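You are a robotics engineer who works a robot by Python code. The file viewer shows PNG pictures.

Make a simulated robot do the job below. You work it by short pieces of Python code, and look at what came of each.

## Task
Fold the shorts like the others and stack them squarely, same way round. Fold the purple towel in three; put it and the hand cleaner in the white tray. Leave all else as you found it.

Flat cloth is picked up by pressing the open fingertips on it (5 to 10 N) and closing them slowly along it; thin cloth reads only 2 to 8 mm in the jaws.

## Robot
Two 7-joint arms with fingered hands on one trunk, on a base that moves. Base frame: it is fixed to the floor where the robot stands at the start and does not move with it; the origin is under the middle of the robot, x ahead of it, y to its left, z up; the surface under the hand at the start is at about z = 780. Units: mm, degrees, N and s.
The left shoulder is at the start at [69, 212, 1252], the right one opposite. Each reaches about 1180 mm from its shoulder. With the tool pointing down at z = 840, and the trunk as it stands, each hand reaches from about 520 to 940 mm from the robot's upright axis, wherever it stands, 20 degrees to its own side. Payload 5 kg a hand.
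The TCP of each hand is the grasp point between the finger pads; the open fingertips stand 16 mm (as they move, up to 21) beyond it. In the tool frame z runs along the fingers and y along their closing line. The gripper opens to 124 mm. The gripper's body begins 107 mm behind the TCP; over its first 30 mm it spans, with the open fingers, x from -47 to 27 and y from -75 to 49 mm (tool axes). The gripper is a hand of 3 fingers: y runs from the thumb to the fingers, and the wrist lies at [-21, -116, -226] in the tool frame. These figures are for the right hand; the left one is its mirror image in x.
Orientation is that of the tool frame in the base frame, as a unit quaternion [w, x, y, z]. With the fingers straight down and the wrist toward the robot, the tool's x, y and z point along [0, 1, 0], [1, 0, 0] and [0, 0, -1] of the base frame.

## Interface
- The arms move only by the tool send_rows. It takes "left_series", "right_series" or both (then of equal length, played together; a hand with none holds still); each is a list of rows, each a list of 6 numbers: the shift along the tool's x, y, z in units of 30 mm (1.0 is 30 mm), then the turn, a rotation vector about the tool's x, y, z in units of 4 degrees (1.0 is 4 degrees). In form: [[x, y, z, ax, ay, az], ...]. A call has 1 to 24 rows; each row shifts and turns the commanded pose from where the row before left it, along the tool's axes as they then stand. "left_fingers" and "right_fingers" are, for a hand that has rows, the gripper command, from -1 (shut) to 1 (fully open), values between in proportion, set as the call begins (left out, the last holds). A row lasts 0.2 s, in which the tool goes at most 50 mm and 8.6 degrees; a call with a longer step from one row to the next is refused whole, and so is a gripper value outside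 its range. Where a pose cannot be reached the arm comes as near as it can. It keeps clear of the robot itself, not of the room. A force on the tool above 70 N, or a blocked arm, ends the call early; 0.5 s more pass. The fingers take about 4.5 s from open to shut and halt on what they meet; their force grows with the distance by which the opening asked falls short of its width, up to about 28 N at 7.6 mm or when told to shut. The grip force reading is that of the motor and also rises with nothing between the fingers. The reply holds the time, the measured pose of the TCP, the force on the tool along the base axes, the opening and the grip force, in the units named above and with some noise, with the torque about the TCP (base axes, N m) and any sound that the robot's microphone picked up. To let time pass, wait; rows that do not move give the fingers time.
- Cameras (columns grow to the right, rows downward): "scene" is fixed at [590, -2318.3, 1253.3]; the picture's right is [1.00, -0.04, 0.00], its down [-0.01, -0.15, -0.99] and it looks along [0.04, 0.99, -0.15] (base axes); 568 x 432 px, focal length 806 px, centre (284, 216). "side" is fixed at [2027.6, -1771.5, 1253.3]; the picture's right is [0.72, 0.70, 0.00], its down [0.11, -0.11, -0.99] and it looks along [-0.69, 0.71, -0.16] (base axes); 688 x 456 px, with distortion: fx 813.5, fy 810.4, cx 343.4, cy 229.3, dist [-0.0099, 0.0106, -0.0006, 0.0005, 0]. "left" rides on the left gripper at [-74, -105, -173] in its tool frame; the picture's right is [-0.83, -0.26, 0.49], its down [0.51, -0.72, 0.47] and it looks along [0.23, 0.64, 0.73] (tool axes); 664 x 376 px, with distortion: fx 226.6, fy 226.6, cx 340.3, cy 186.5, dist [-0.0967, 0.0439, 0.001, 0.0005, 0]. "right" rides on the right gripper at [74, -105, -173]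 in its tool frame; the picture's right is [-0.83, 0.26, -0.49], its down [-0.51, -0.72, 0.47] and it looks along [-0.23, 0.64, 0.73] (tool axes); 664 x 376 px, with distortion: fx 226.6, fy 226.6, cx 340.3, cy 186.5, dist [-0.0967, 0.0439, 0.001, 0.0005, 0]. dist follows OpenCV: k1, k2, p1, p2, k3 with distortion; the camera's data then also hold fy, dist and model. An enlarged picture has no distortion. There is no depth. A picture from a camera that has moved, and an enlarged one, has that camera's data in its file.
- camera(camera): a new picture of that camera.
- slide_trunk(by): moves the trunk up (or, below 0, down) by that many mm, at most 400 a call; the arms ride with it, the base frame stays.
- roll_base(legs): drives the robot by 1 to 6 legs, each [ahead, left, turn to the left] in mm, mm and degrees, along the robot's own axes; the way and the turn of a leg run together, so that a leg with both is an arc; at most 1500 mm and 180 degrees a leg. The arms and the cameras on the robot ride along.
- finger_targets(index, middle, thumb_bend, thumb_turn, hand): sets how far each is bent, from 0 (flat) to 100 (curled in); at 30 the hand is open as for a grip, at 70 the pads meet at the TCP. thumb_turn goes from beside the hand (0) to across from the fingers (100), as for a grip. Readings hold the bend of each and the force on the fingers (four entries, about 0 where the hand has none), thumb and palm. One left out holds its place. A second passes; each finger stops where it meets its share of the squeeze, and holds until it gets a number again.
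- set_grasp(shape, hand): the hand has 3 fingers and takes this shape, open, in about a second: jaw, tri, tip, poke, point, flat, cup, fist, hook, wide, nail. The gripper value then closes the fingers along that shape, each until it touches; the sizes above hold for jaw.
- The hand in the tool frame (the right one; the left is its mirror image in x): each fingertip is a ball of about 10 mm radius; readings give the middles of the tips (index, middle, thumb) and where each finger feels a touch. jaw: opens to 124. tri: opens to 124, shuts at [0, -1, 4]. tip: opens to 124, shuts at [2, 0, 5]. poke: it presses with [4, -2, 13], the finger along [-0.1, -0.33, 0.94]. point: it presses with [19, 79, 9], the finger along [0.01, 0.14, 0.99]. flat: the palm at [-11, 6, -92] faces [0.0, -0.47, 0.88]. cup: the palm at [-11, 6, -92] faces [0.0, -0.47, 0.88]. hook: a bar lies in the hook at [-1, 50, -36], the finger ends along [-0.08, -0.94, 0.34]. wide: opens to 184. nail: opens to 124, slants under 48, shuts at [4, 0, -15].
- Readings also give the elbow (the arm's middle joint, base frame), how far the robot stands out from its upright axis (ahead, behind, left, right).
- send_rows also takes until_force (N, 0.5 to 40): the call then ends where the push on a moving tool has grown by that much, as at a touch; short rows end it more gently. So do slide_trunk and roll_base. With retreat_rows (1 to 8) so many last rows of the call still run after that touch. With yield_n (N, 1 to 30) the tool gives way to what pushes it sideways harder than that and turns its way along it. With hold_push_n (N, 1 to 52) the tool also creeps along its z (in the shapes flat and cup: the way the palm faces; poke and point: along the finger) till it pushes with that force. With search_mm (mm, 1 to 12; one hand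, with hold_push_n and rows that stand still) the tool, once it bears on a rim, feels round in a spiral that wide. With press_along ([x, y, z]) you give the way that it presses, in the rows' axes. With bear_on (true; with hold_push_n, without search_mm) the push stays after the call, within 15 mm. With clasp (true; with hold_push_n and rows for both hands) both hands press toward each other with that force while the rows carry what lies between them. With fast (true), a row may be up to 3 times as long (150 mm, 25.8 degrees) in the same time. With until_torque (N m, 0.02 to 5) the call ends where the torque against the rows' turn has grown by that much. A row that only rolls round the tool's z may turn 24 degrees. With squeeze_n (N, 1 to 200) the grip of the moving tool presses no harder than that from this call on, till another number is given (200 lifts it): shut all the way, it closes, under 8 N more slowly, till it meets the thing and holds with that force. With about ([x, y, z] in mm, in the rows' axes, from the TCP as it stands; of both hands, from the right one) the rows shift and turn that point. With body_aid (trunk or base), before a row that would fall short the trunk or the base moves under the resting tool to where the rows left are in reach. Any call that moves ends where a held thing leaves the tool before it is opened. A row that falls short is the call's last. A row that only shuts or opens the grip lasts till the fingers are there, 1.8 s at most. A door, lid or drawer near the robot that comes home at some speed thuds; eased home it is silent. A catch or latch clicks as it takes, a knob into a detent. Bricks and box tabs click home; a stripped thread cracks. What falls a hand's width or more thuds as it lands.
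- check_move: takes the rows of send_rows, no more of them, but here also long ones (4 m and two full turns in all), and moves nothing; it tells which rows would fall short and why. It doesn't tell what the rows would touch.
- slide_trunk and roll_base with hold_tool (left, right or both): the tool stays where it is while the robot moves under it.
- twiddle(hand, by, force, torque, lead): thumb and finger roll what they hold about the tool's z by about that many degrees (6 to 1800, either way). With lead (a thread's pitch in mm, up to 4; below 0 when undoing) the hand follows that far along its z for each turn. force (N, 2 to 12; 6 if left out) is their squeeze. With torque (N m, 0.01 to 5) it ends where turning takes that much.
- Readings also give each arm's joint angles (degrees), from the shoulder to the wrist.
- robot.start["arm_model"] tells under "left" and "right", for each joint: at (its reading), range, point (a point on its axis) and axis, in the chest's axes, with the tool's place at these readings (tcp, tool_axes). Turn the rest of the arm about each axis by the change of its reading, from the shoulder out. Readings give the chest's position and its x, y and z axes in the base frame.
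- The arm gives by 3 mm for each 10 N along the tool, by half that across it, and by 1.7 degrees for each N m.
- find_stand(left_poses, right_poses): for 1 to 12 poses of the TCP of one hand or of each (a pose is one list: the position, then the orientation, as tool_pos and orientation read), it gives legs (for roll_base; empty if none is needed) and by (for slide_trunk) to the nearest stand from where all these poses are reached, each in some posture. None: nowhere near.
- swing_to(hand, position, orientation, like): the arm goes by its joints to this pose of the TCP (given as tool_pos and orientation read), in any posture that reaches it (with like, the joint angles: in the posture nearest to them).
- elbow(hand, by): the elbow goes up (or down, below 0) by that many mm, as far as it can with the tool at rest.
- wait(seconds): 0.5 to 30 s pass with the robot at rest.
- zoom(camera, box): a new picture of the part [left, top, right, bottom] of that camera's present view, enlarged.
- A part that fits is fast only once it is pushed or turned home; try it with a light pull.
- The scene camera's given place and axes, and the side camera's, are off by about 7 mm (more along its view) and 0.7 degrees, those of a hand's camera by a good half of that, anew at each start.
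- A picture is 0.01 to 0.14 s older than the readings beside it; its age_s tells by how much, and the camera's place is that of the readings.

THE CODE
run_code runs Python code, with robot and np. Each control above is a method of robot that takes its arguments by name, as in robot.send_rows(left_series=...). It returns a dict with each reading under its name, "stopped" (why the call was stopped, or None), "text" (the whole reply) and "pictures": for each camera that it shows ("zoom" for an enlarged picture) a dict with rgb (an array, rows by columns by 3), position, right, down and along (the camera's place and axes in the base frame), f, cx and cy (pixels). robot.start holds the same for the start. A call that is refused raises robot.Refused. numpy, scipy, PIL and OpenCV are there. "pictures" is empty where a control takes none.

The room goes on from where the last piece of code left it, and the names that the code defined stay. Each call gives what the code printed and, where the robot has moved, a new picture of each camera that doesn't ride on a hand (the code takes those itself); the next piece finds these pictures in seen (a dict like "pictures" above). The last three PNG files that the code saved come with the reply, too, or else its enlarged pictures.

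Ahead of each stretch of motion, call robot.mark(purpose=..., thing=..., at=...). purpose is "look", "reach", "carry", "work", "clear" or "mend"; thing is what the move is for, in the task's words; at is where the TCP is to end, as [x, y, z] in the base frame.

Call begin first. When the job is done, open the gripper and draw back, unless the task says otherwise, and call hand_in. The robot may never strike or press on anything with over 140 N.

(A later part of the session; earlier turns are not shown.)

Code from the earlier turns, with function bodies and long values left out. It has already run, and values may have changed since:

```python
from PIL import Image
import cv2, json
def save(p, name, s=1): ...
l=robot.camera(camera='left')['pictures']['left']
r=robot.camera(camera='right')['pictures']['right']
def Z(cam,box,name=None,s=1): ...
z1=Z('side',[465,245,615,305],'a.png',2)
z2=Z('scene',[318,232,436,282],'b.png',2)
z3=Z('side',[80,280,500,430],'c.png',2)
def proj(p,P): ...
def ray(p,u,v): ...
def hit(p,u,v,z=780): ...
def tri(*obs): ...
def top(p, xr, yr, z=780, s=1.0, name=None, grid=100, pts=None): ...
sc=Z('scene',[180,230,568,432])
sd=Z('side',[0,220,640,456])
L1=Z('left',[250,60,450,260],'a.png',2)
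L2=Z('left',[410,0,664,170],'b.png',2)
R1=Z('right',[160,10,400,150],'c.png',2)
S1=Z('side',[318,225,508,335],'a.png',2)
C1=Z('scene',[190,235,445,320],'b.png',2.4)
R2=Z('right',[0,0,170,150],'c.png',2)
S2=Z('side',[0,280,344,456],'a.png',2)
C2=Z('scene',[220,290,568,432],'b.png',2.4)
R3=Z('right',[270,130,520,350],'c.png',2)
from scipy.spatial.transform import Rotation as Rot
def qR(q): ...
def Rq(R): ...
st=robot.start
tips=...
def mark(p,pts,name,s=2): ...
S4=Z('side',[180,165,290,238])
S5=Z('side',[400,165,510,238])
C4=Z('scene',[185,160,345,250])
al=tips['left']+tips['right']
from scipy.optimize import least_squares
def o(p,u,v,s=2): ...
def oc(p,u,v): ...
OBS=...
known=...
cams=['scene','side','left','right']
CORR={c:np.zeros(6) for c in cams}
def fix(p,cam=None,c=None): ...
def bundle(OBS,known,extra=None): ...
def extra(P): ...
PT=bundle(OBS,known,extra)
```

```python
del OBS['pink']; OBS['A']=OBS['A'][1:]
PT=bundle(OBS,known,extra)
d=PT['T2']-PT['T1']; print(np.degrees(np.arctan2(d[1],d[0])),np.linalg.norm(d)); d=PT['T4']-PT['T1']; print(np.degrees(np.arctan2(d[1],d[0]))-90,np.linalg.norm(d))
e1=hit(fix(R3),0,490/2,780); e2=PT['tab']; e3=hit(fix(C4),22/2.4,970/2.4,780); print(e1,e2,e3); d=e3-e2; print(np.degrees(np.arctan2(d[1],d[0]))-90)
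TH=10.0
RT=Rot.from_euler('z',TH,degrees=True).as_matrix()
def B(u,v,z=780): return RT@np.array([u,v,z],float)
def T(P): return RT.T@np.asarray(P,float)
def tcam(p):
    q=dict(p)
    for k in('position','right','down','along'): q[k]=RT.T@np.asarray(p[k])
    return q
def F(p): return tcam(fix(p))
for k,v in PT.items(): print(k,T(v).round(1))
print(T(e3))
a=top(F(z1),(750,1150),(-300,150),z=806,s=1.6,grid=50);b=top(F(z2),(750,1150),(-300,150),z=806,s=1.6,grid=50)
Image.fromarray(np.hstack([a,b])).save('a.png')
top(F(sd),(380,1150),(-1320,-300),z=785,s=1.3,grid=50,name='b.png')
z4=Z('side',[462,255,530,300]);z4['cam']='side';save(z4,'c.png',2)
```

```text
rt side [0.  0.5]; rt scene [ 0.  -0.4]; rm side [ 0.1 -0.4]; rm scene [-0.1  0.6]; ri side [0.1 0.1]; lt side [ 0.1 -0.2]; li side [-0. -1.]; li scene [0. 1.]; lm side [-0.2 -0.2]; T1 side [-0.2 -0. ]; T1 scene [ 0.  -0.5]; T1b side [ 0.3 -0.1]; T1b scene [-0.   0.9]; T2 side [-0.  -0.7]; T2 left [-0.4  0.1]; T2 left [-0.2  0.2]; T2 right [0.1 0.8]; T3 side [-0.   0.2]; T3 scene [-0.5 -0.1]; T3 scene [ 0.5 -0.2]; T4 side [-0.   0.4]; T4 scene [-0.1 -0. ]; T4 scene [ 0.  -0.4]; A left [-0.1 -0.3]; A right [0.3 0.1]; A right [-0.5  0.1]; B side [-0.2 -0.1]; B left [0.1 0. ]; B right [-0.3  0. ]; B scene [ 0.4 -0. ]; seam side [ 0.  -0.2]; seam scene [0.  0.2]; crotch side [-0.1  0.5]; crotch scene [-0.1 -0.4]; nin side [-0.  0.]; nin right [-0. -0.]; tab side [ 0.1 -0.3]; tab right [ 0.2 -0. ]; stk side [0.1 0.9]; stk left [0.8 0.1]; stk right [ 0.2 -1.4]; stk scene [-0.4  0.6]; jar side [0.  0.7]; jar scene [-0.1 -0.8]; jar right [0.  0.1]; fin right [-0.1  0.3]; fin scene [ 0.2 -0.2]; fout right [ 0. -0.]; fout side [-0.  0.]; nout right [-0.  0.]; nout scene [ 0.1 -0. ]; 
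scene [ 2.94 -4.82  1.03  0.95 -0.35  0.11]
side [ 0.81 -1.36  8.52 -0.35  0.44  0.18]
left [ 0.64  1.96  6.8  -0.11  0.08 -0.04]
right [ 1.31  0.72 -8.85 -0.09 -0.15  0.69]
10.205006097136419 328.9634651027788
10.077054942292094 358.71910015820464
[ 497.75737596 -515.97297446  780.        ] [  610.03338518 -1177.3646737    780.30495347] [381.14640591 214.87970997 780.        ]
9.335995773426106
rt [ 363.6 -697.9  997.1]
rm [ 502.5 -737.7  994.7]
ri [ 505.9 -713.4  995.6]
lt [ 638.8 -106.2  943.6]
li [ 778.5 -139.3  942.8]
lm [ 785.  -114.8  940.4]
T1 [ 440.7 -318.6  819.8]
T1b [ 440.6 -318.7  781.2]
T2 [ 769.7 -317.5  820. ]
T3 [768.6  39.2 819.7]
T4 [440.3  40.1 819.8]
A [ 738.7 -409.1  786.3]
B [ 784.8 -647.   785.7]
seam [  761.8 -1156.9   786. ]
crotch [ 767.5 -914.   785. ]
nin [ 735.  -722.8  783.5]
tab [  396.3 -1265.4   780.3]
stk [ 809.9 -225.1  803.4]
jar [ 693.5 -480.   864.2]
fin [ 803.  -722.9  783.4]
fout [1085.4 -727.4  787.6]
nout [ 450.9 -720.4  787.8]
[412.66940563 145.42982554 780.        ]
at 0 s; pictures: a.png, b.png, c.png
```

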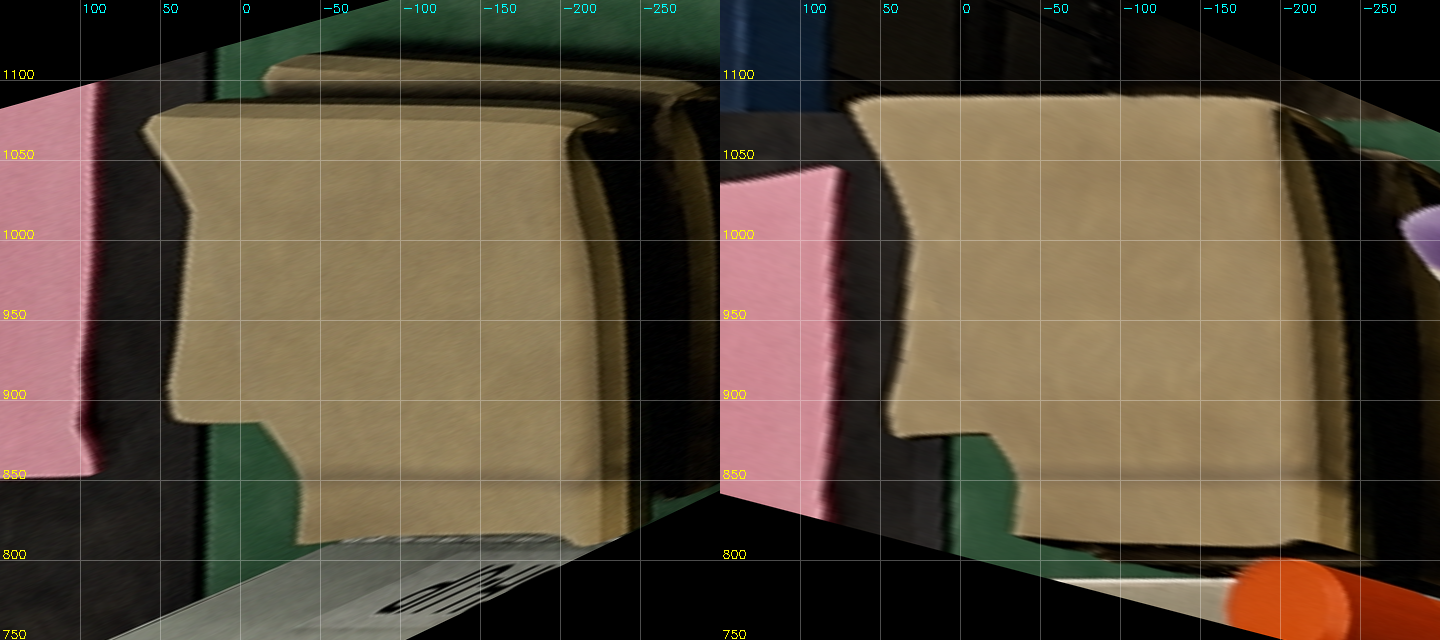

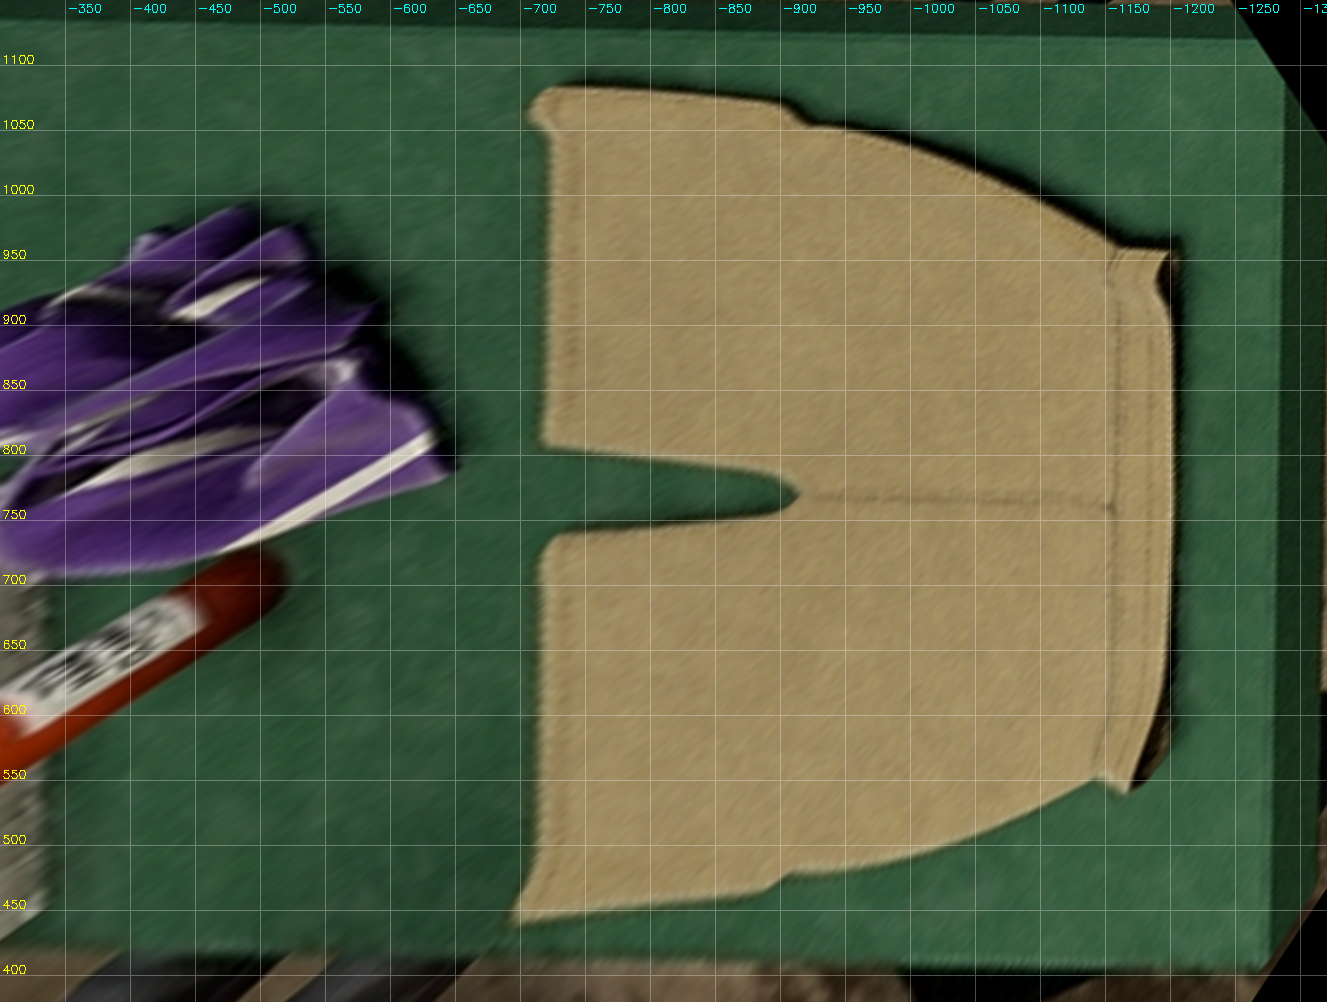

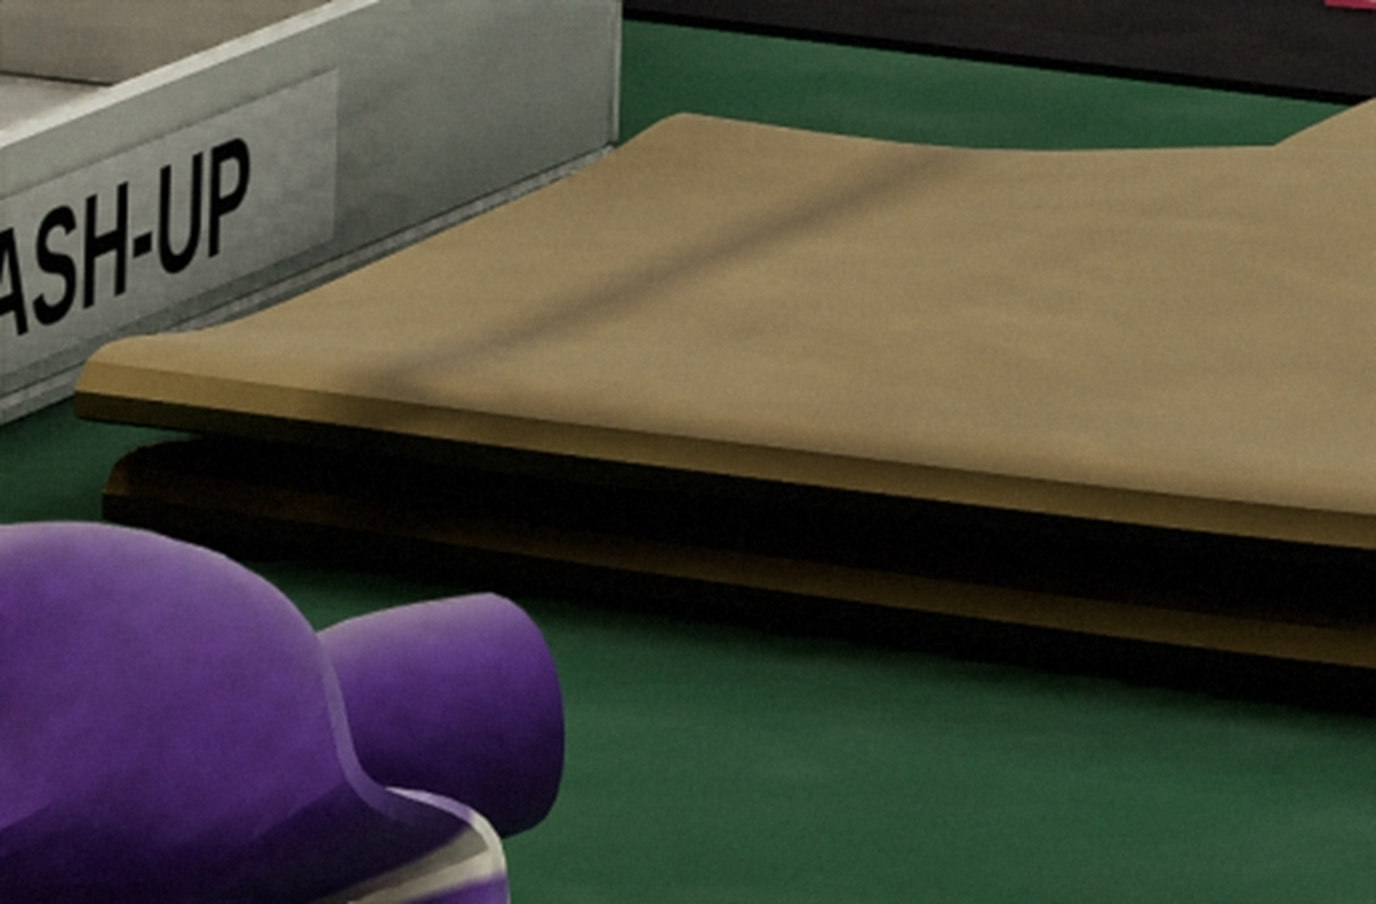

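```python
def Z(cam,box,name=None,s=2,g=1.0):
    z=robot.zoom(camera=cam,box=box)['pictures']['zoom']; z['cam']=cam
    if name:
        q=dict(z); q['rgb']=(255*(z['rgb']/255.)**g).astype(np.uint8); save(q,name,s)
    return z
z5=Z('side',[545,255,615,300],'a.png',2,0.55)
z6=Z('scene',[320,240,380,275],'b.png',2.4,0.55)
z7=Z('left',[310,160,420,250],'c.png',2,0.55)
```

```text
at 0 s; pictures: a.png, b.png, c.png
```

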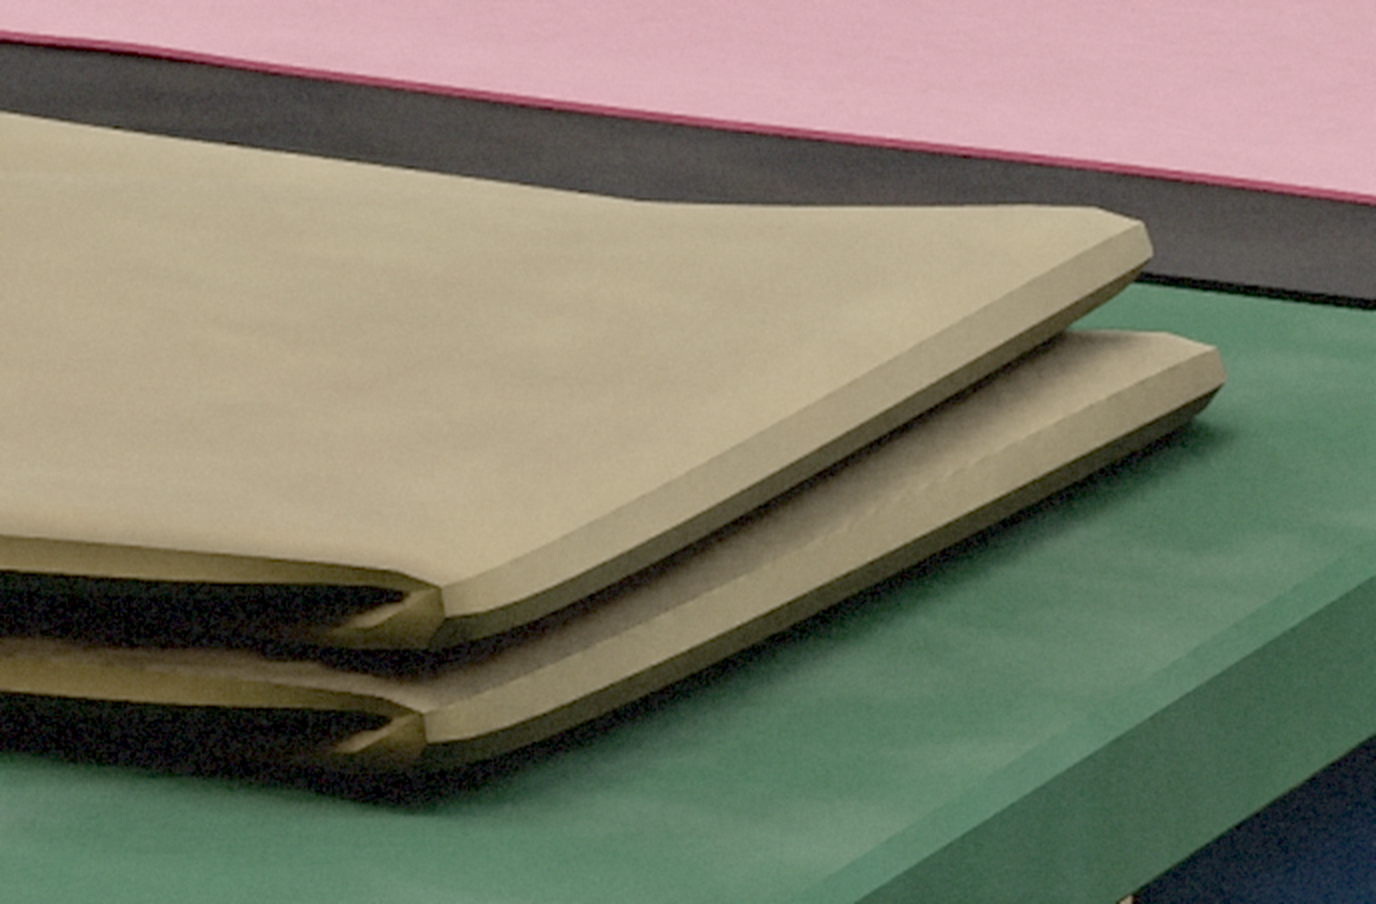

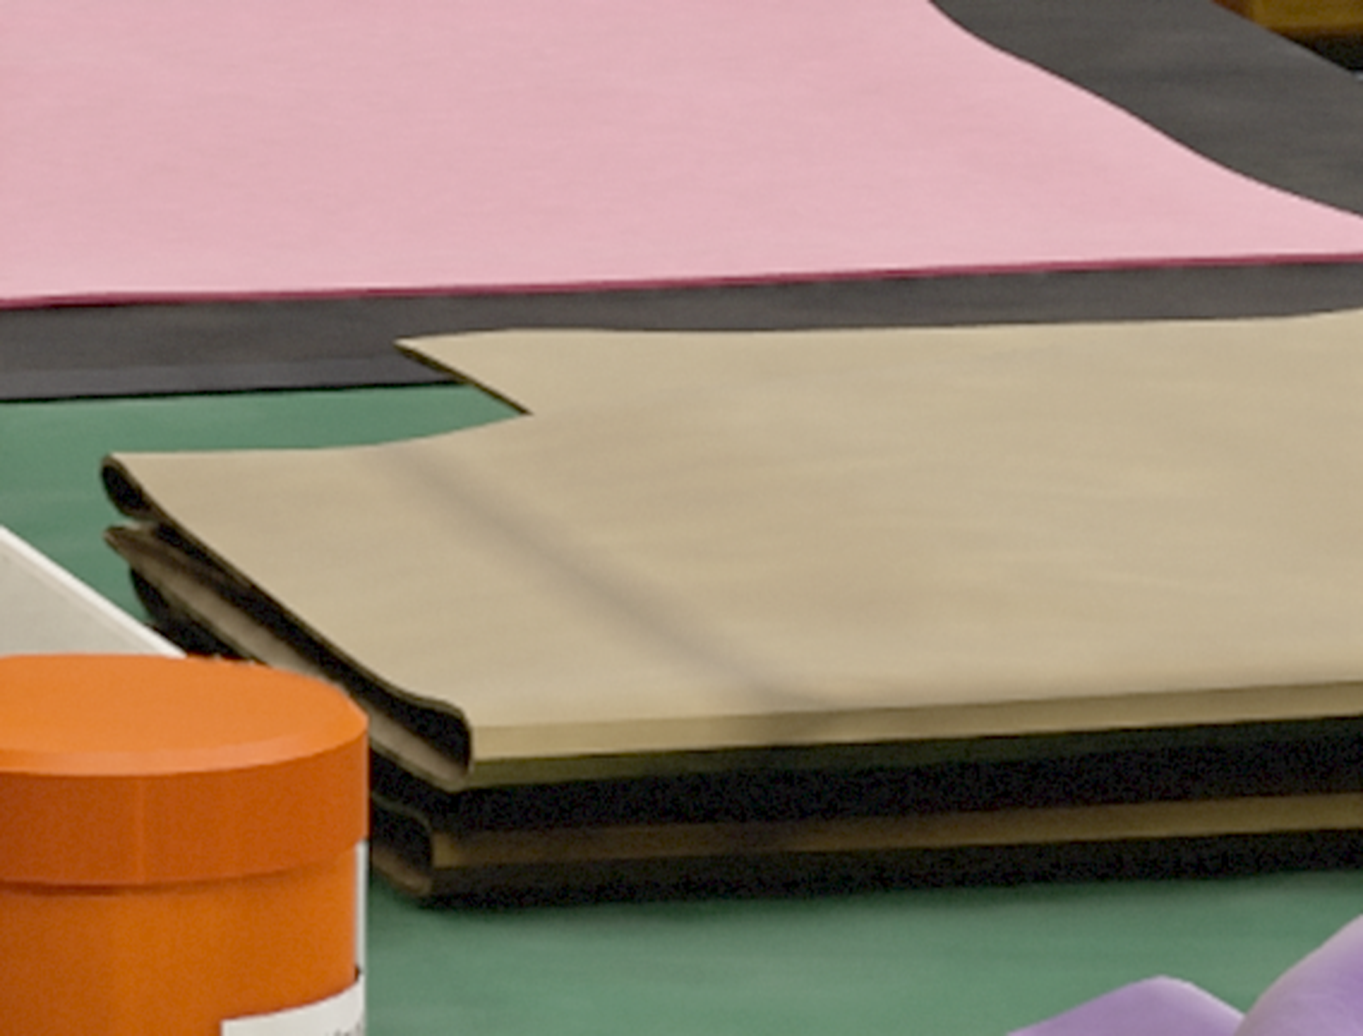

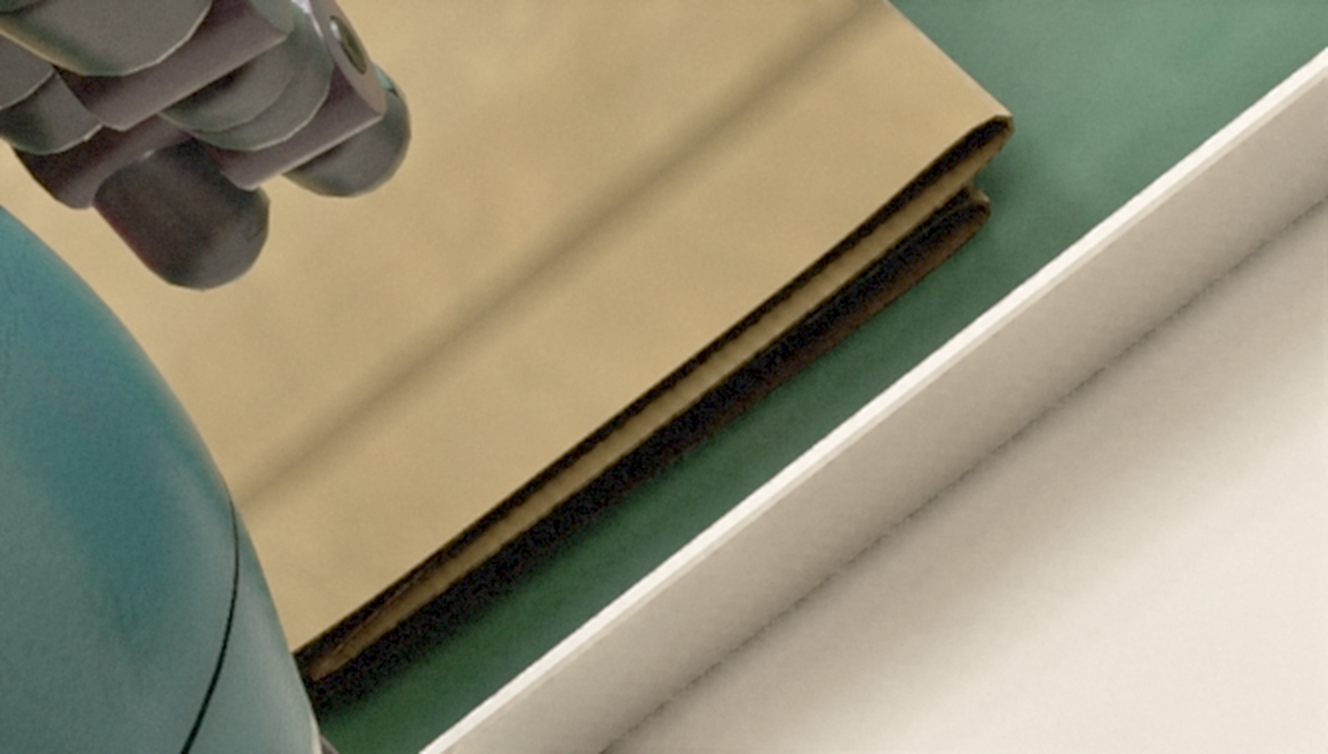

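```python
z8=Z('scene',[0,130,400,432],'a.png',2.4,0.7)
def Rtool(yaw=0,tilt=0,roll=0):
    # table-frame yaw; tilt>0: fingers point forward (along yaw direction); roll about that forward direction
    R0=np.array([[0,1,0],[1,0,0],[0,0,-1]],float).T
    return Rot.from_euler('z',TH+yaw,degrees=True).as_matrix()@Rot.from_euler('x',roll,degrees=True).as_matrix()@Rot.from_euler('y',-tilt,degrees=True).as_matrix()@R0
def pose(u,v,z,yaw=0,tilt=0,roll=0): return list(B(u,v,z))+Rq(Rtool(yaw,tilt,roll))
print(Rtool(0,30).round(2))
for lp,rp in [([pose(1050,-760,797)],[pose(935,-1170,797)]),
              ([pose(1050,-760,797),pose(770,-760,1050),pose(480,-760,810,0,20)],[pose(935,-1170,797),pose(770,-1170,950),pose(590,-1170,810,0,20)]),
              ([pose(1075,40,820)],[pose(1075,-190,820)])]:
    print(robot.find_stand(left_poses=lp,right_poses=rp)['text'])
```

```text
[[-0.17  0.85  0.49]
 [ 0.98  0.15  0.09]
 [ 0.    0.5  -0.87]]
legs: [[375.0, -375.0, 0.0]]
by: -100.0
legs: [[375.0, -450.0, 0.0]]
by: 0.0
legs: [[150.0, 0.0, 0.0]]
by: -200.0
at 0 s; pictures: scene, side, a.png
```

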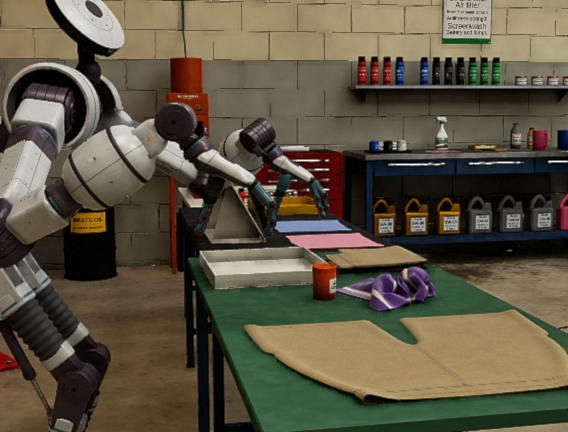

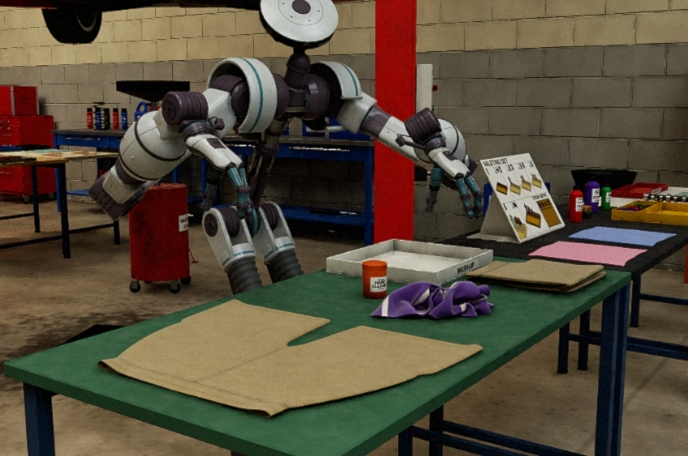

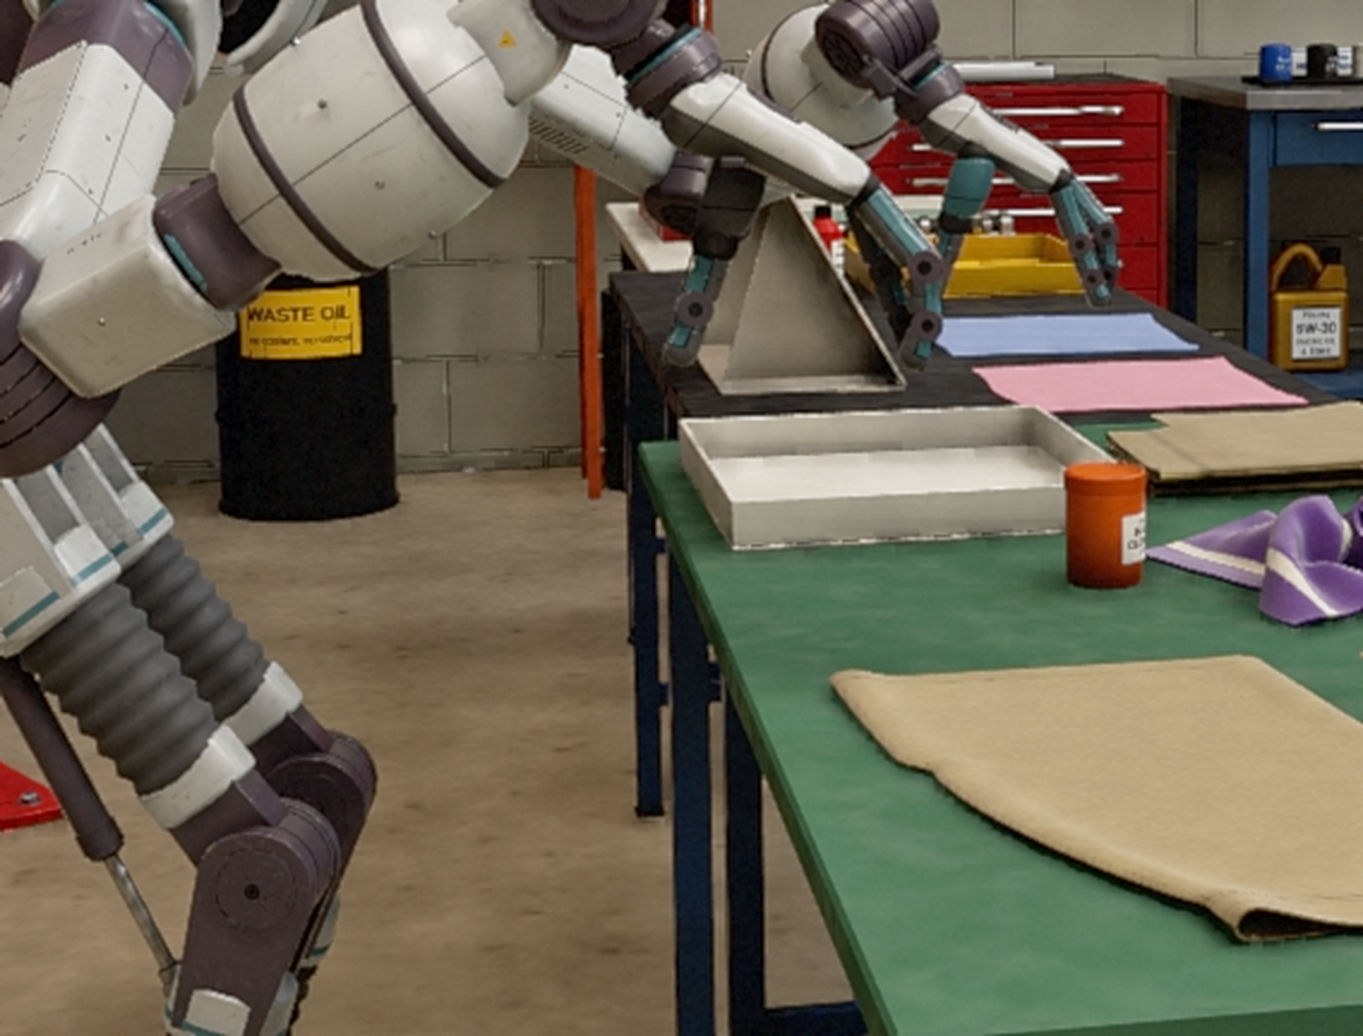

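```python
AM=robot.start['arm_model']
def fk(h,q):
    m=AM[h]; R=np.eye(3); t=np.zeros(3); pts=[]
    for i in range(7):
        a=np.array(m['axis'][i]);a=a/np.linalg.norm(a); p=np.array(m['point'][i])
        pts.append(R@p+t)
        th=np.radians(q[i]-m['at'][i]); K=np.array([[0,-a[2],a[1]],[a[2],0,-a[0]],[-a[1],a[0],0]])
        Ri=np.eye(3)+np.sin(th)*K+(1-np.cos(th))*K@K
        t=R@(p-Ri@p)+t; R=R@Ri
    return R@np.array(m['tcp'])+t, R@np.array(m['tool_axes']).T, pts
def chest_at(u,v,head,dz=0,pitch=26.1,dx=49):
    Rz=Rot.from_euler('z',TH+head,degrees=True).as_matrix()
    return B(u,v,0)+Rz@np.array([dx,0,1261+dz]), Rz@Rot.from_euler('y',pitch,degrees=True).as_matrix()
def ik(h,chest,P,R,q0=None,w=0.02):
    cp,cR=chest; p=cR.T@(np.asarray(P)-cp); Rr=cR.T@R
    lo,hi=np.array(AM[h]['range']).T
    q0=np.array(q0 if q0 is not None else [45,40,0,100,50,-85,20],float)
    def res(q):
        a,b,_=fk(h,q); return np.concatenate([a-p,Rot.from_matrix(b@Rr.T).as_rotvec()*200,w*(q-q0)])
    s=least_squares(res,np.clip(q0,lo+3.1,hi-3.1),bounds=(lo+3,hi-3))
    e=res(s.x); el=cp+cR@fk(h,s.x)[2][3]
    return s.x,np.linalg.norm(e[:6]),el
ch=chest_at(0,0,0)
for h,sg in (('left',1),):
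  for lat in (50,200,350):
    for tilt in (0,20,40):
      out=[]
      for d in (200,300,400,500,600,700,800,900,950,1000,1050,1100):
        q,e,el=ik(h,ch,B(d,sg*lat,797),Rtool(0,tilt))
        out.append(f"{d}:{'ok' if e<2 else int(e)}({q[5]:.0f},{el[2]:.0f})")
      print(lat,tilt,' '.join(out))
```

```text
50 0 200:78(-112,816) 300:67(-112,794) 400:26(-106,847) 500:ok(-98,802) 600:ok(-95,814) 700:ok(-90,836) 800:ok(-84,867) 900:ok(-76,913) 950:ok(-71,945) 1000:ok(-64,989) 1050:ok(-54,1062) 1100:24(-39,1130)
50 20 200:36(-93,873) 300:41(-93,849) 400:23(-85,834) 500:ok(-73,794) 600:ok(-73,789) 700:ok(-70,799) 800:ok(-65,821) 900:ok(-59,857) 950:ok(-55,881) 1000:ok(-50,913) 1050:ok(-44,956) 1100:ok(-34,1025)
50 40 200:ok(19,1135) 300:ok(-74,888) 400:ok(-63,856) 500:ok(-22,862) 600:ok(-32,795) 700:ok(-37,773) 800:ok(-37,781) 900:ok(-33,808) 950:ok(-29,829) 1000:ok(-25,857) 1050:ok(-19,895) 1100:ok(-8,963)
200 0 200:110(-4,1113) 300:106(-38,1177) 400:53(-72,1087) 500:ok(-88,844) 600:ok(-87,842) 700:ok(-84,853) 800:ok(-80,875) 900:ok(-73,913) 950:ok(-69,941) 1000:ok(-64,979) 1050:ok(-55,1040) 1100:16(-39,1131)
200 20 200:57(9,1134) 300:64(-8,1004) 400:49(-33,889) 500:ok(-61,825) 600:ok(-64,810) 700:ok(-63,812) 800:ok(-60,828) 900:ok(-55,858) 950:ok(-51,880) 1000:ok(-47,908) 1050:ok(-42,946) 1100:ok(-33,1004)
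200 40 200:3(19,1142) 300:12(5,1025) 400:4(-13,917) 500:ok(-25,837) 600:ok(-31,792) 700:ok(-34,776) 800:ok(-33,782) 900:ok(-30,806) 950:ok(-27,825) 1000:ok(-24,850) 1050:ok(-19,884) 1100:ok(-13,933)
350 0 200:66(-45,1345) 300:54(-58,972) 400:17(-72,911) 500:ok(-78,878) 600:ok(-78,882) 700:ok(-77,886) 800:ok(-74,899) 900:ok(-69,931) 950:ok(-66,958) 1000:ok(-60,997) 1050:ok(-51,1070) 1100:26(-38,1130)
350 20 200:30(-78,1256) 300:33(-16,1051) 400:15(-41,913) 500:ok(-53,850) 600:ok(-56,838) 700:ok(-55,841) 800:ok(-53,854) 900:ok(-50,879) 950:ok(-47,899) 1000:ok(-43,927) 1050:ok(-38,965) 1100:ok(-29,1032)
350 40 200:ok(-90,1197) 300:ok(4,1056) 400:ok(-11,943) 500:ok(-22,860) 600:ok(-28,816) 700:ok(-30,801) 800:ok(-29,807) 900:ok(-26,830) 950:ok(-23,850) 1000:ok(-20,876) 1050:ok(-15,912) 1100:ok(-7,971)
at 0 s; pictures: none, as the robot has not moved
```

```python
for uv in [(378,364),(505,370),(235,447),(700,240),(540,237)]: print(hit(F(S2),uv[0]/2,uv[1]/2,0).round())
full=robot.camera(camera='side')['pictures']['side']; full['cam']='side'
top(F(full),(-1200,1300),(-2000,800),z=0,s=0.4,grid=200,name='a.png')
top(F(r),(-600,1500),(-2500,300),z=0,s=0.4,grid=200,name='b.png')
```

```text
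[-1911.   774.     0.]
[-1739.   851.     0.]
[-1754.   419.     0.]
[-2061.  1539.     0.]
[-2292.  1411.     0.]
at 0 s; pictures: a.png, b.png
```

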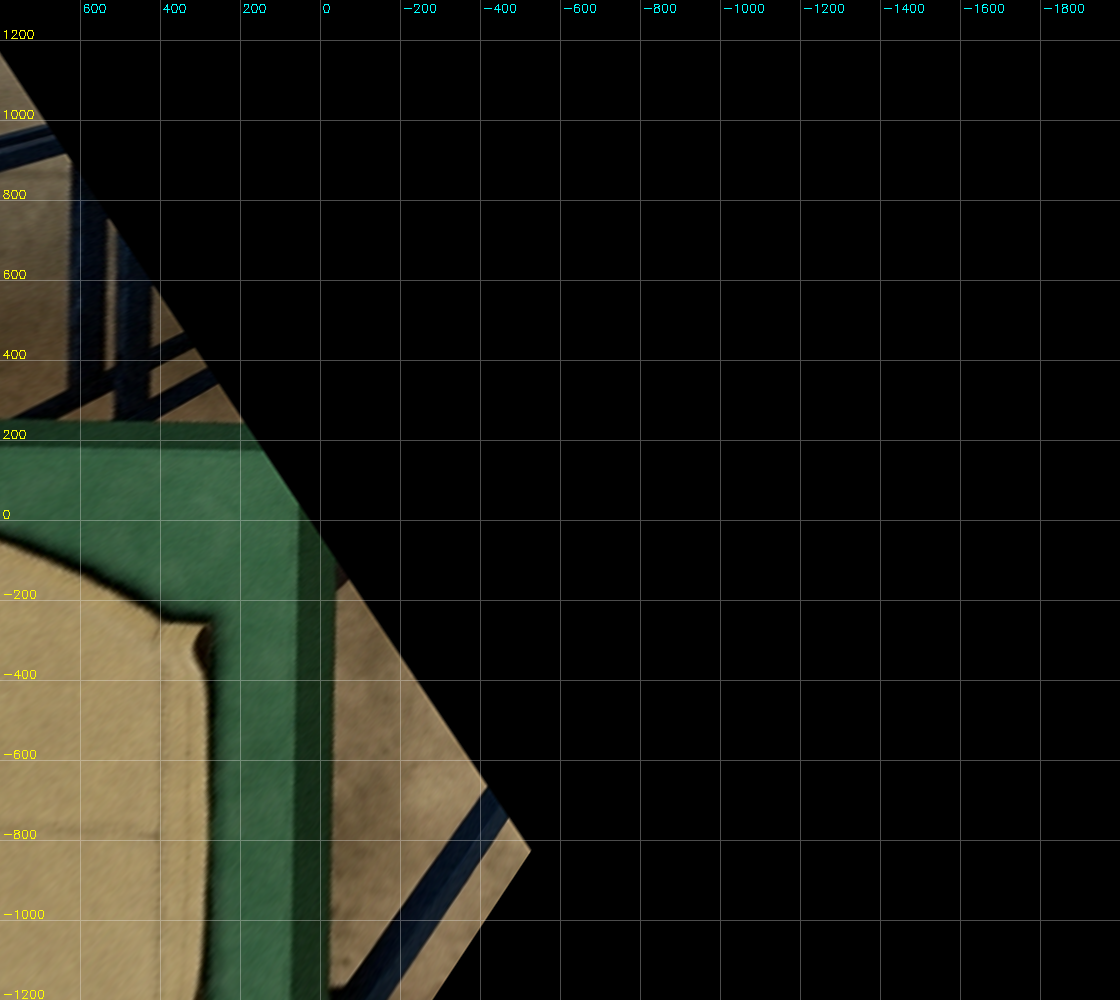

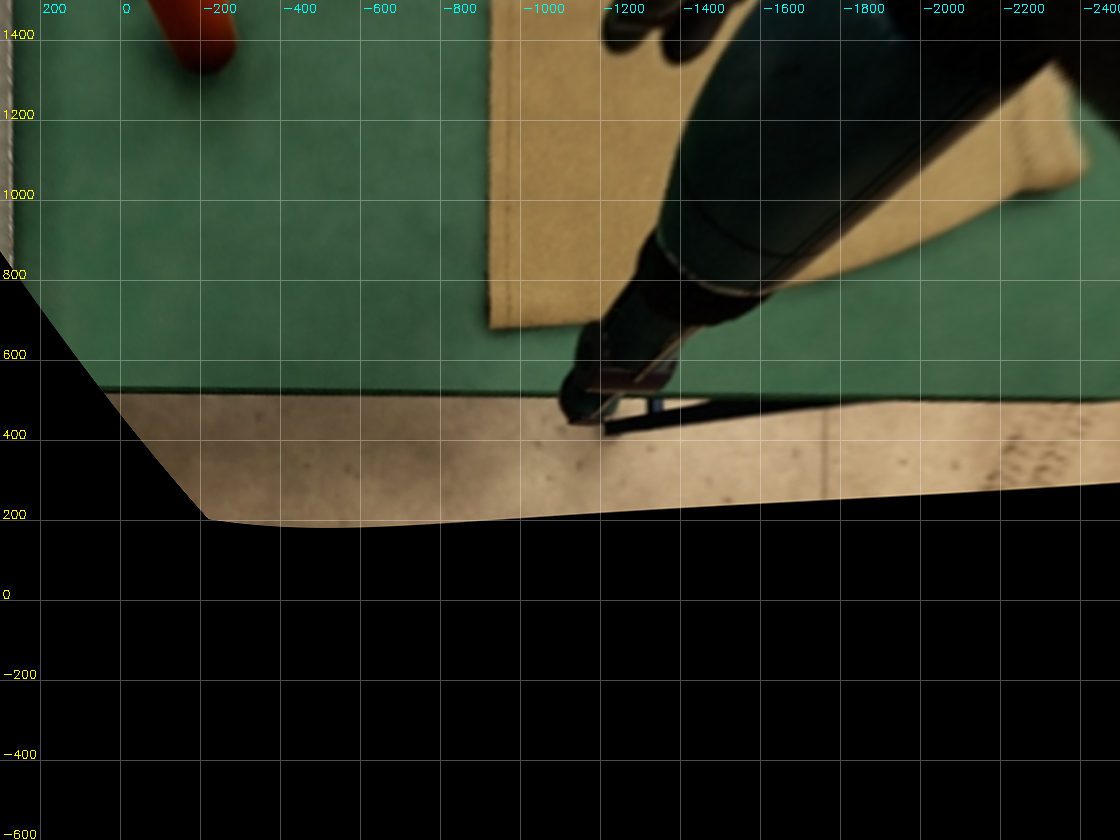

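```python
from scipy.spatial.transform import Slerp
from scipy.interpolate import PchipInterpolator
ST={'last':robot.start}
def cur(h):
    s=ST['last']; return np.array(s[h+'_tool_pos'],float),qR(s[h+'_orientation'])
def ang(R):
    R0=np.array([[0,1,0],[1,0,0],[0,0,-1]],float).T
    y,ro,t=Rot.from_matrix(R@R0.T).as_euler('ZXY',degrees=True)
    return np.array([y-TH,-t,ro])
def wp(h):
    P,R=cur(h); return np.concatenate([T(P),ang(R)])
def base():
    x,y,hd=ST['last']['robot x, y, heading']; p=T([x,y,0]); return np.array([p[0],p[1],hd-TH])
def show(s=None,hands=('left','right')):
    s=s or ST['last']
    print('t',s['clock'],'stopped',s['stopped'],'base',base().round(1),'trunk',s['trunk travel left (down, up)'])
    for h in hands:
        print(' ',h,wp(h).round(1),'F',T(s[h+'_wrist_force']).round(1),'w',s[h+'_gripper_width'],'g',s[h+'_grasp_force'],'ff',s[h+'_finger forces'],'elb',T(s[h+'_elbow']).round(),'q',np.round(s[h+'_joint angles']))
def do(name,**k):
    s=getattr(robot,name)(**k); ST['last']=s; return s
def sample(w0,ways,n,ease=True,ts=None):
    W=np.array([w0]+[list(w)+[0]*(6-len(w)) for w in ways],float)
    if ts is None:
        d=np.maximum(np.linalg.norm(np.diff(W[:,:3],axis=0),axis=1),np.linalg.norm(np.diff(W[:,3:],axis=0),axis=1)*5)+1e-3
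        ts=np.concatenate([[0],np.cumsum(d)])
    ts=np.array(ts,float)/ts[-1]
    f=PchipInterpolator(ts,W); s=np.linspace(0,1,n+1)
    if ease: s=0.45*s+0.55*(3*s**2-2*s**3)
    return f(s)
def torows(S,start=None):
    Ps=[B(*w[:3]) for w in S]; Rs=[Rtool(*w[3:]) for w in S]; rows=[]
    for i in range(1,len(S)):
        rows.append(list(Rs[i-1].T@(Ps[i]-Ps[i-1])/30)+list(np.degrees(Rot.from_matrix(Rs[i-1].T@Rs[i]).as_rotvec())/4))
    return [[float(x) for x in r_] for r_ in rows]
def plan(left=None,right=None,n=None,step=42,ease=True,ts=None,w0=None):
    H={h:w for h,w in(('left',left),('right',right)) if w is not None}
    for nn in ([n] if n else range(1,200)):
        out={h:torows(sample(w0[h] if w0 else wp(h),w,nn,ease,ts)) for h,w in H.items()}
        if n or all(max(np.linalg.norm(r_[:3])*30/step for r_ in o_)<=1 and max(np.linalg.norm(r_[3:])*4 for r_ in o_)<=8.0 for o_ in out.values()): break
    return out
def gv(w): return float(np.clip(w/62-1,-1,1))
def go(left=None,right=None,n=None,step=42,lf=None,rf=None,ease=True,ts=None,quiet=False,**k):
    out=plan(left,right,n,step,ease,ts); N=len(next(iter(out.values())))
    nc=int(np.ceil(N/24)); per=int(np.ceil(N/nc))
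    for i in range(0,N,per):
        a={h+'_series':o_[i:i+per] for h,o_ in out.items()}
        if i==0:
            if lf is not None: a['left_fingers']=gv(lf)
            if rf is not None: a['right_fingers']=gv(rf)
        s=do('send_rows',**a,**k)
        if s['stopped']: break
    if not quiet: show(hands=list(out))
    return s
def check(left=None,right=None,n=24,ts=None):
    out=plan(left,right,n,ease=False,ts=ts); return robot.check_move(**{h+'_series':o_ for h,o_ in out.items()})['text']
def leg(frm,to):
    th=np.radians(to[2]-frm[2]); a=np.radians(frm[2]); d=np.array(to[:2],float)-frm[:2]
    d=np.array([[np.cos(a),np.sin(a)],[-np.sin(a),np.cos(a)]])@d
    if abs(th)>1e-4:
        V=np.array([[np.sin(th),-(1-np.cos(th))],[1-np.cos(th),np.sin(th)]])/th; d=np.linalg.solve(V,d)
    return [float(d[0]),float(d[1]),float(np.degrees(th))]
def drive(*tos,**k):
    f=base(); legs=[]
    for t in tos: legs.append(leg(f,np.array(t,float))); f=np.array(t,float)
    s=do('roll_base',legs=legs,**k); show(); return s
def rel(fwd,lat,z,yaw=0,tilt=0,roll=0):
    b=base(); a=np.radians(b[2]); return [b[0]+fwd*np.cos(a)-lat*np.sin(a),b[1]+fwd*np.sin(a)+lat*np.cos(a),z,yaw+b[2],tilt,roll]
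show()
for far,near,tl in((1020,450,0),(1020,450,25),(990,420,25),(1040,480,25)):
    print(far,near,tl,check(left=[rel(far,210,880),rel(far,210,797),rel((far+near)/2,210,1030,0,tl/2),rel(near,210,810,0,tl)],
      right=[rel(far-125,-210,880),rel(far-125,-210,797),rel((far+near)/2,-210,930,0,tl/2),rel(near+110,-210,810,0,tl)],ts=[0,1,2,3,4]))
```

```text
t 0.0 stopped None base [  1.6  -1.6 -10. ] trunk [-446.0, 118.0]
  left [ 7.097e+02 -1.185e+02  9.468e+02 -9.800e+00  1.000e-01  2.000e-01] F [0. 0. 0.] w 123.8 g 0.1 ff [0.0, 0.0, 0.0, 0.0, 0.1, 0.0] elb [ 502.  325. 1016.] q [ 81.  28. -58. 113.  30. -98.  62.]
  right [ 4.347e+02 -7.098e+02  9.989e+02 -9.500e+00 -1.000e-01 -1.000e-01] F [0. 0. 0.] w 123.8 g 0.1 ff [0.1, 0.0, 0.0, 0.0, 0.0, 0.0] elb [ -48. -616.  993.] q [ 18.  55.  36. 113.  63. -87.  -0.]
1020 450 0 left hand would fall short: row 23, 24 (row 23: joint 4 at its end (1 is at the shoulder); short by 19.0 mm and 0.0 degrees; the last pose is in reach with the trunk moved by 50.0 mm; with body_aid the robot looks for a place from which the rows are in reach)
left fingertips at the last pose, as now bent (base frame): [[523.0, 200.0, 806.0], [524.0, 225.0, 805.0], [380.0, 209.0, 808.0]]
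right fingertips at the last pose, as now bent (base frame): [[632.0, -202.0, 807.0], [633.0, -227.0, 806.0], [489.0, -211.0, 809.0]]
1020 450 25 left hand would fall short: row 22, 23, 24 (row 22: joint 4 at its end (1 is at the shoulder); short by 58.0 mm and 2.0 degrees; the last pose is in reach with the trunk moved by 50.0 mm; with body_aid the robot looks for a place from which the rows are in reach)
left fingertips at the last pose, as now bent (base frame): [[518.0, 200.0, 836.0], [519.0, 225.0, 836.0], [387.0, 209.0, 778.0]]
right fingertips at the last pose, as now bent (base frame): [[627.0, -202.0, 837.0], [629.0, -227.0, 837.0], [497.0, -211.0, 779.0]]
990 420 25 left hand would fall short: row 21, 22, 23, 24 (row 21: joint 4 at its end (1 is at the shoulder); short by 34.0 mm and 1.0 degrees; the last pose is in reach with the trunk moved by 50.0 mm; with body_aid the robot looks for a place from which the rows are in reach)
left fingertips at the last pose, as now bent (base frame): [[488.0, 200.0, 836.0], [489.0, 225.0, 836.0], [357.0, 209.0, 778.0]]
right fingertips at the last pose, as now bent (base frame): [[597.0, -202.0, 837.0], [599.0, -227.0, 837.0], [467.0, -211.0, 779.0]]
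1040 480 25 left hand would fall short: row 22, 23, 24 (row 22: joint 4 at its end (1 is at the shoulder); short by 6.0 mm and 0.0 degrees; another posture of the arm reaches the last pose; with body_aid the robot looks for a place from which the rows are in reach)
left fingertips at the last pose, as now bent (base frame): [[548.0, 200.0, 836.0], [549.0, 225.0, 835.0], [417.0, 209.0, 777.0]]
right fingertips at the last pose, as now bent (base frame): [[657.0, -202.0, 837.0], [659.0, -227.0, 837.0], [527.0, -211.0, 779.0]]
at 0 s; pictures: scene, side
```

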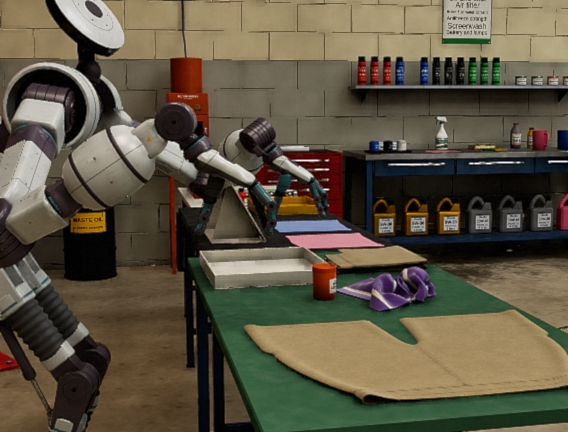

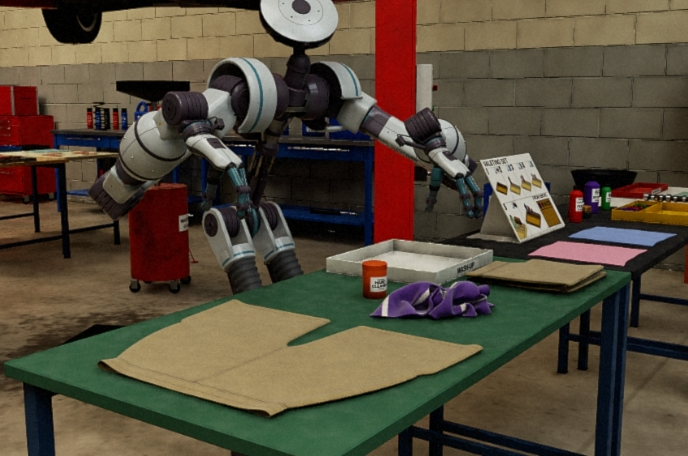

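```python
np.set_printoptions(suppress=True,linewidth=200)
robot.mark(purpose='reach',thing='shorts',at=list(B(1055,-750,850)))
drive((100,-960,0))
go(left=[[1055,-750,850,0,0,0]],right=[[935,-1172,850,0,0,0]],lf=48,rf=48)
def cam(c,name=None,s=2):
    p=robot.camera(camera=c)['pictures'][c]; p['cam']=c
    if name: save(p,name,s)
    return p
pl=cam('left','a.png'); pr=cam('right','b.png')
```

```text
t 8.5 stopped None base [  94.6 -951.1   -0.4] trunk [-446.0, 118.0]
  left [ 813.3 -953.3  946.5   -0.3    0.     0.2] F [-0.  -0.2  0.2] w 123.8 g 0.1 ff [0.0, 0.0, 0.0, 0.0, 0.0, 0.0] elb [ 535. -550. 1016.] q [ 81.  28. -58. 113.  30. -98.  62.]
  right [  640.  -1581.9   998.6     0.1    -0.2     0.1] F [ 0.3 -0.2 -0.2] w 123.8 g 0.1 ff [0.0, 0.0, 0.1, 0.0, 0.0, 0.1] elb [  149. -1570.   993.] q [ 18.  55.  36. 113.  63. -87.  -0.]
t 12.3 stopped None base [  94.5 -951.    -0.4] trunk [-446.0, 118.0]
  left [1054.1 -749.   850.5    0.1    0.1    0.2] F [-0.2 -0.4  0.3] w 48.6 g 0.0 ff [0.0, 0.1, 0.0, 0.1, 0.0, 0.0] elb [ 542. -533. 1043.] q [ 84.  30. -54.  70.  38. -65.  34.]
  right [  935.3 -1171.7   849.8     0.1    -0.     -0.2] F [-0.2 -0.1  0. ] w 46.7 g 0.1 ff [0.0, 0.0, 0.0, 0.1, 0.0, 0.0] elb [  442. -1363.   918.] q [ 62.  26. -26.  94.  23. -81.  25.]
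at 12 s; pictures: scene, side, a.png, b.png
```

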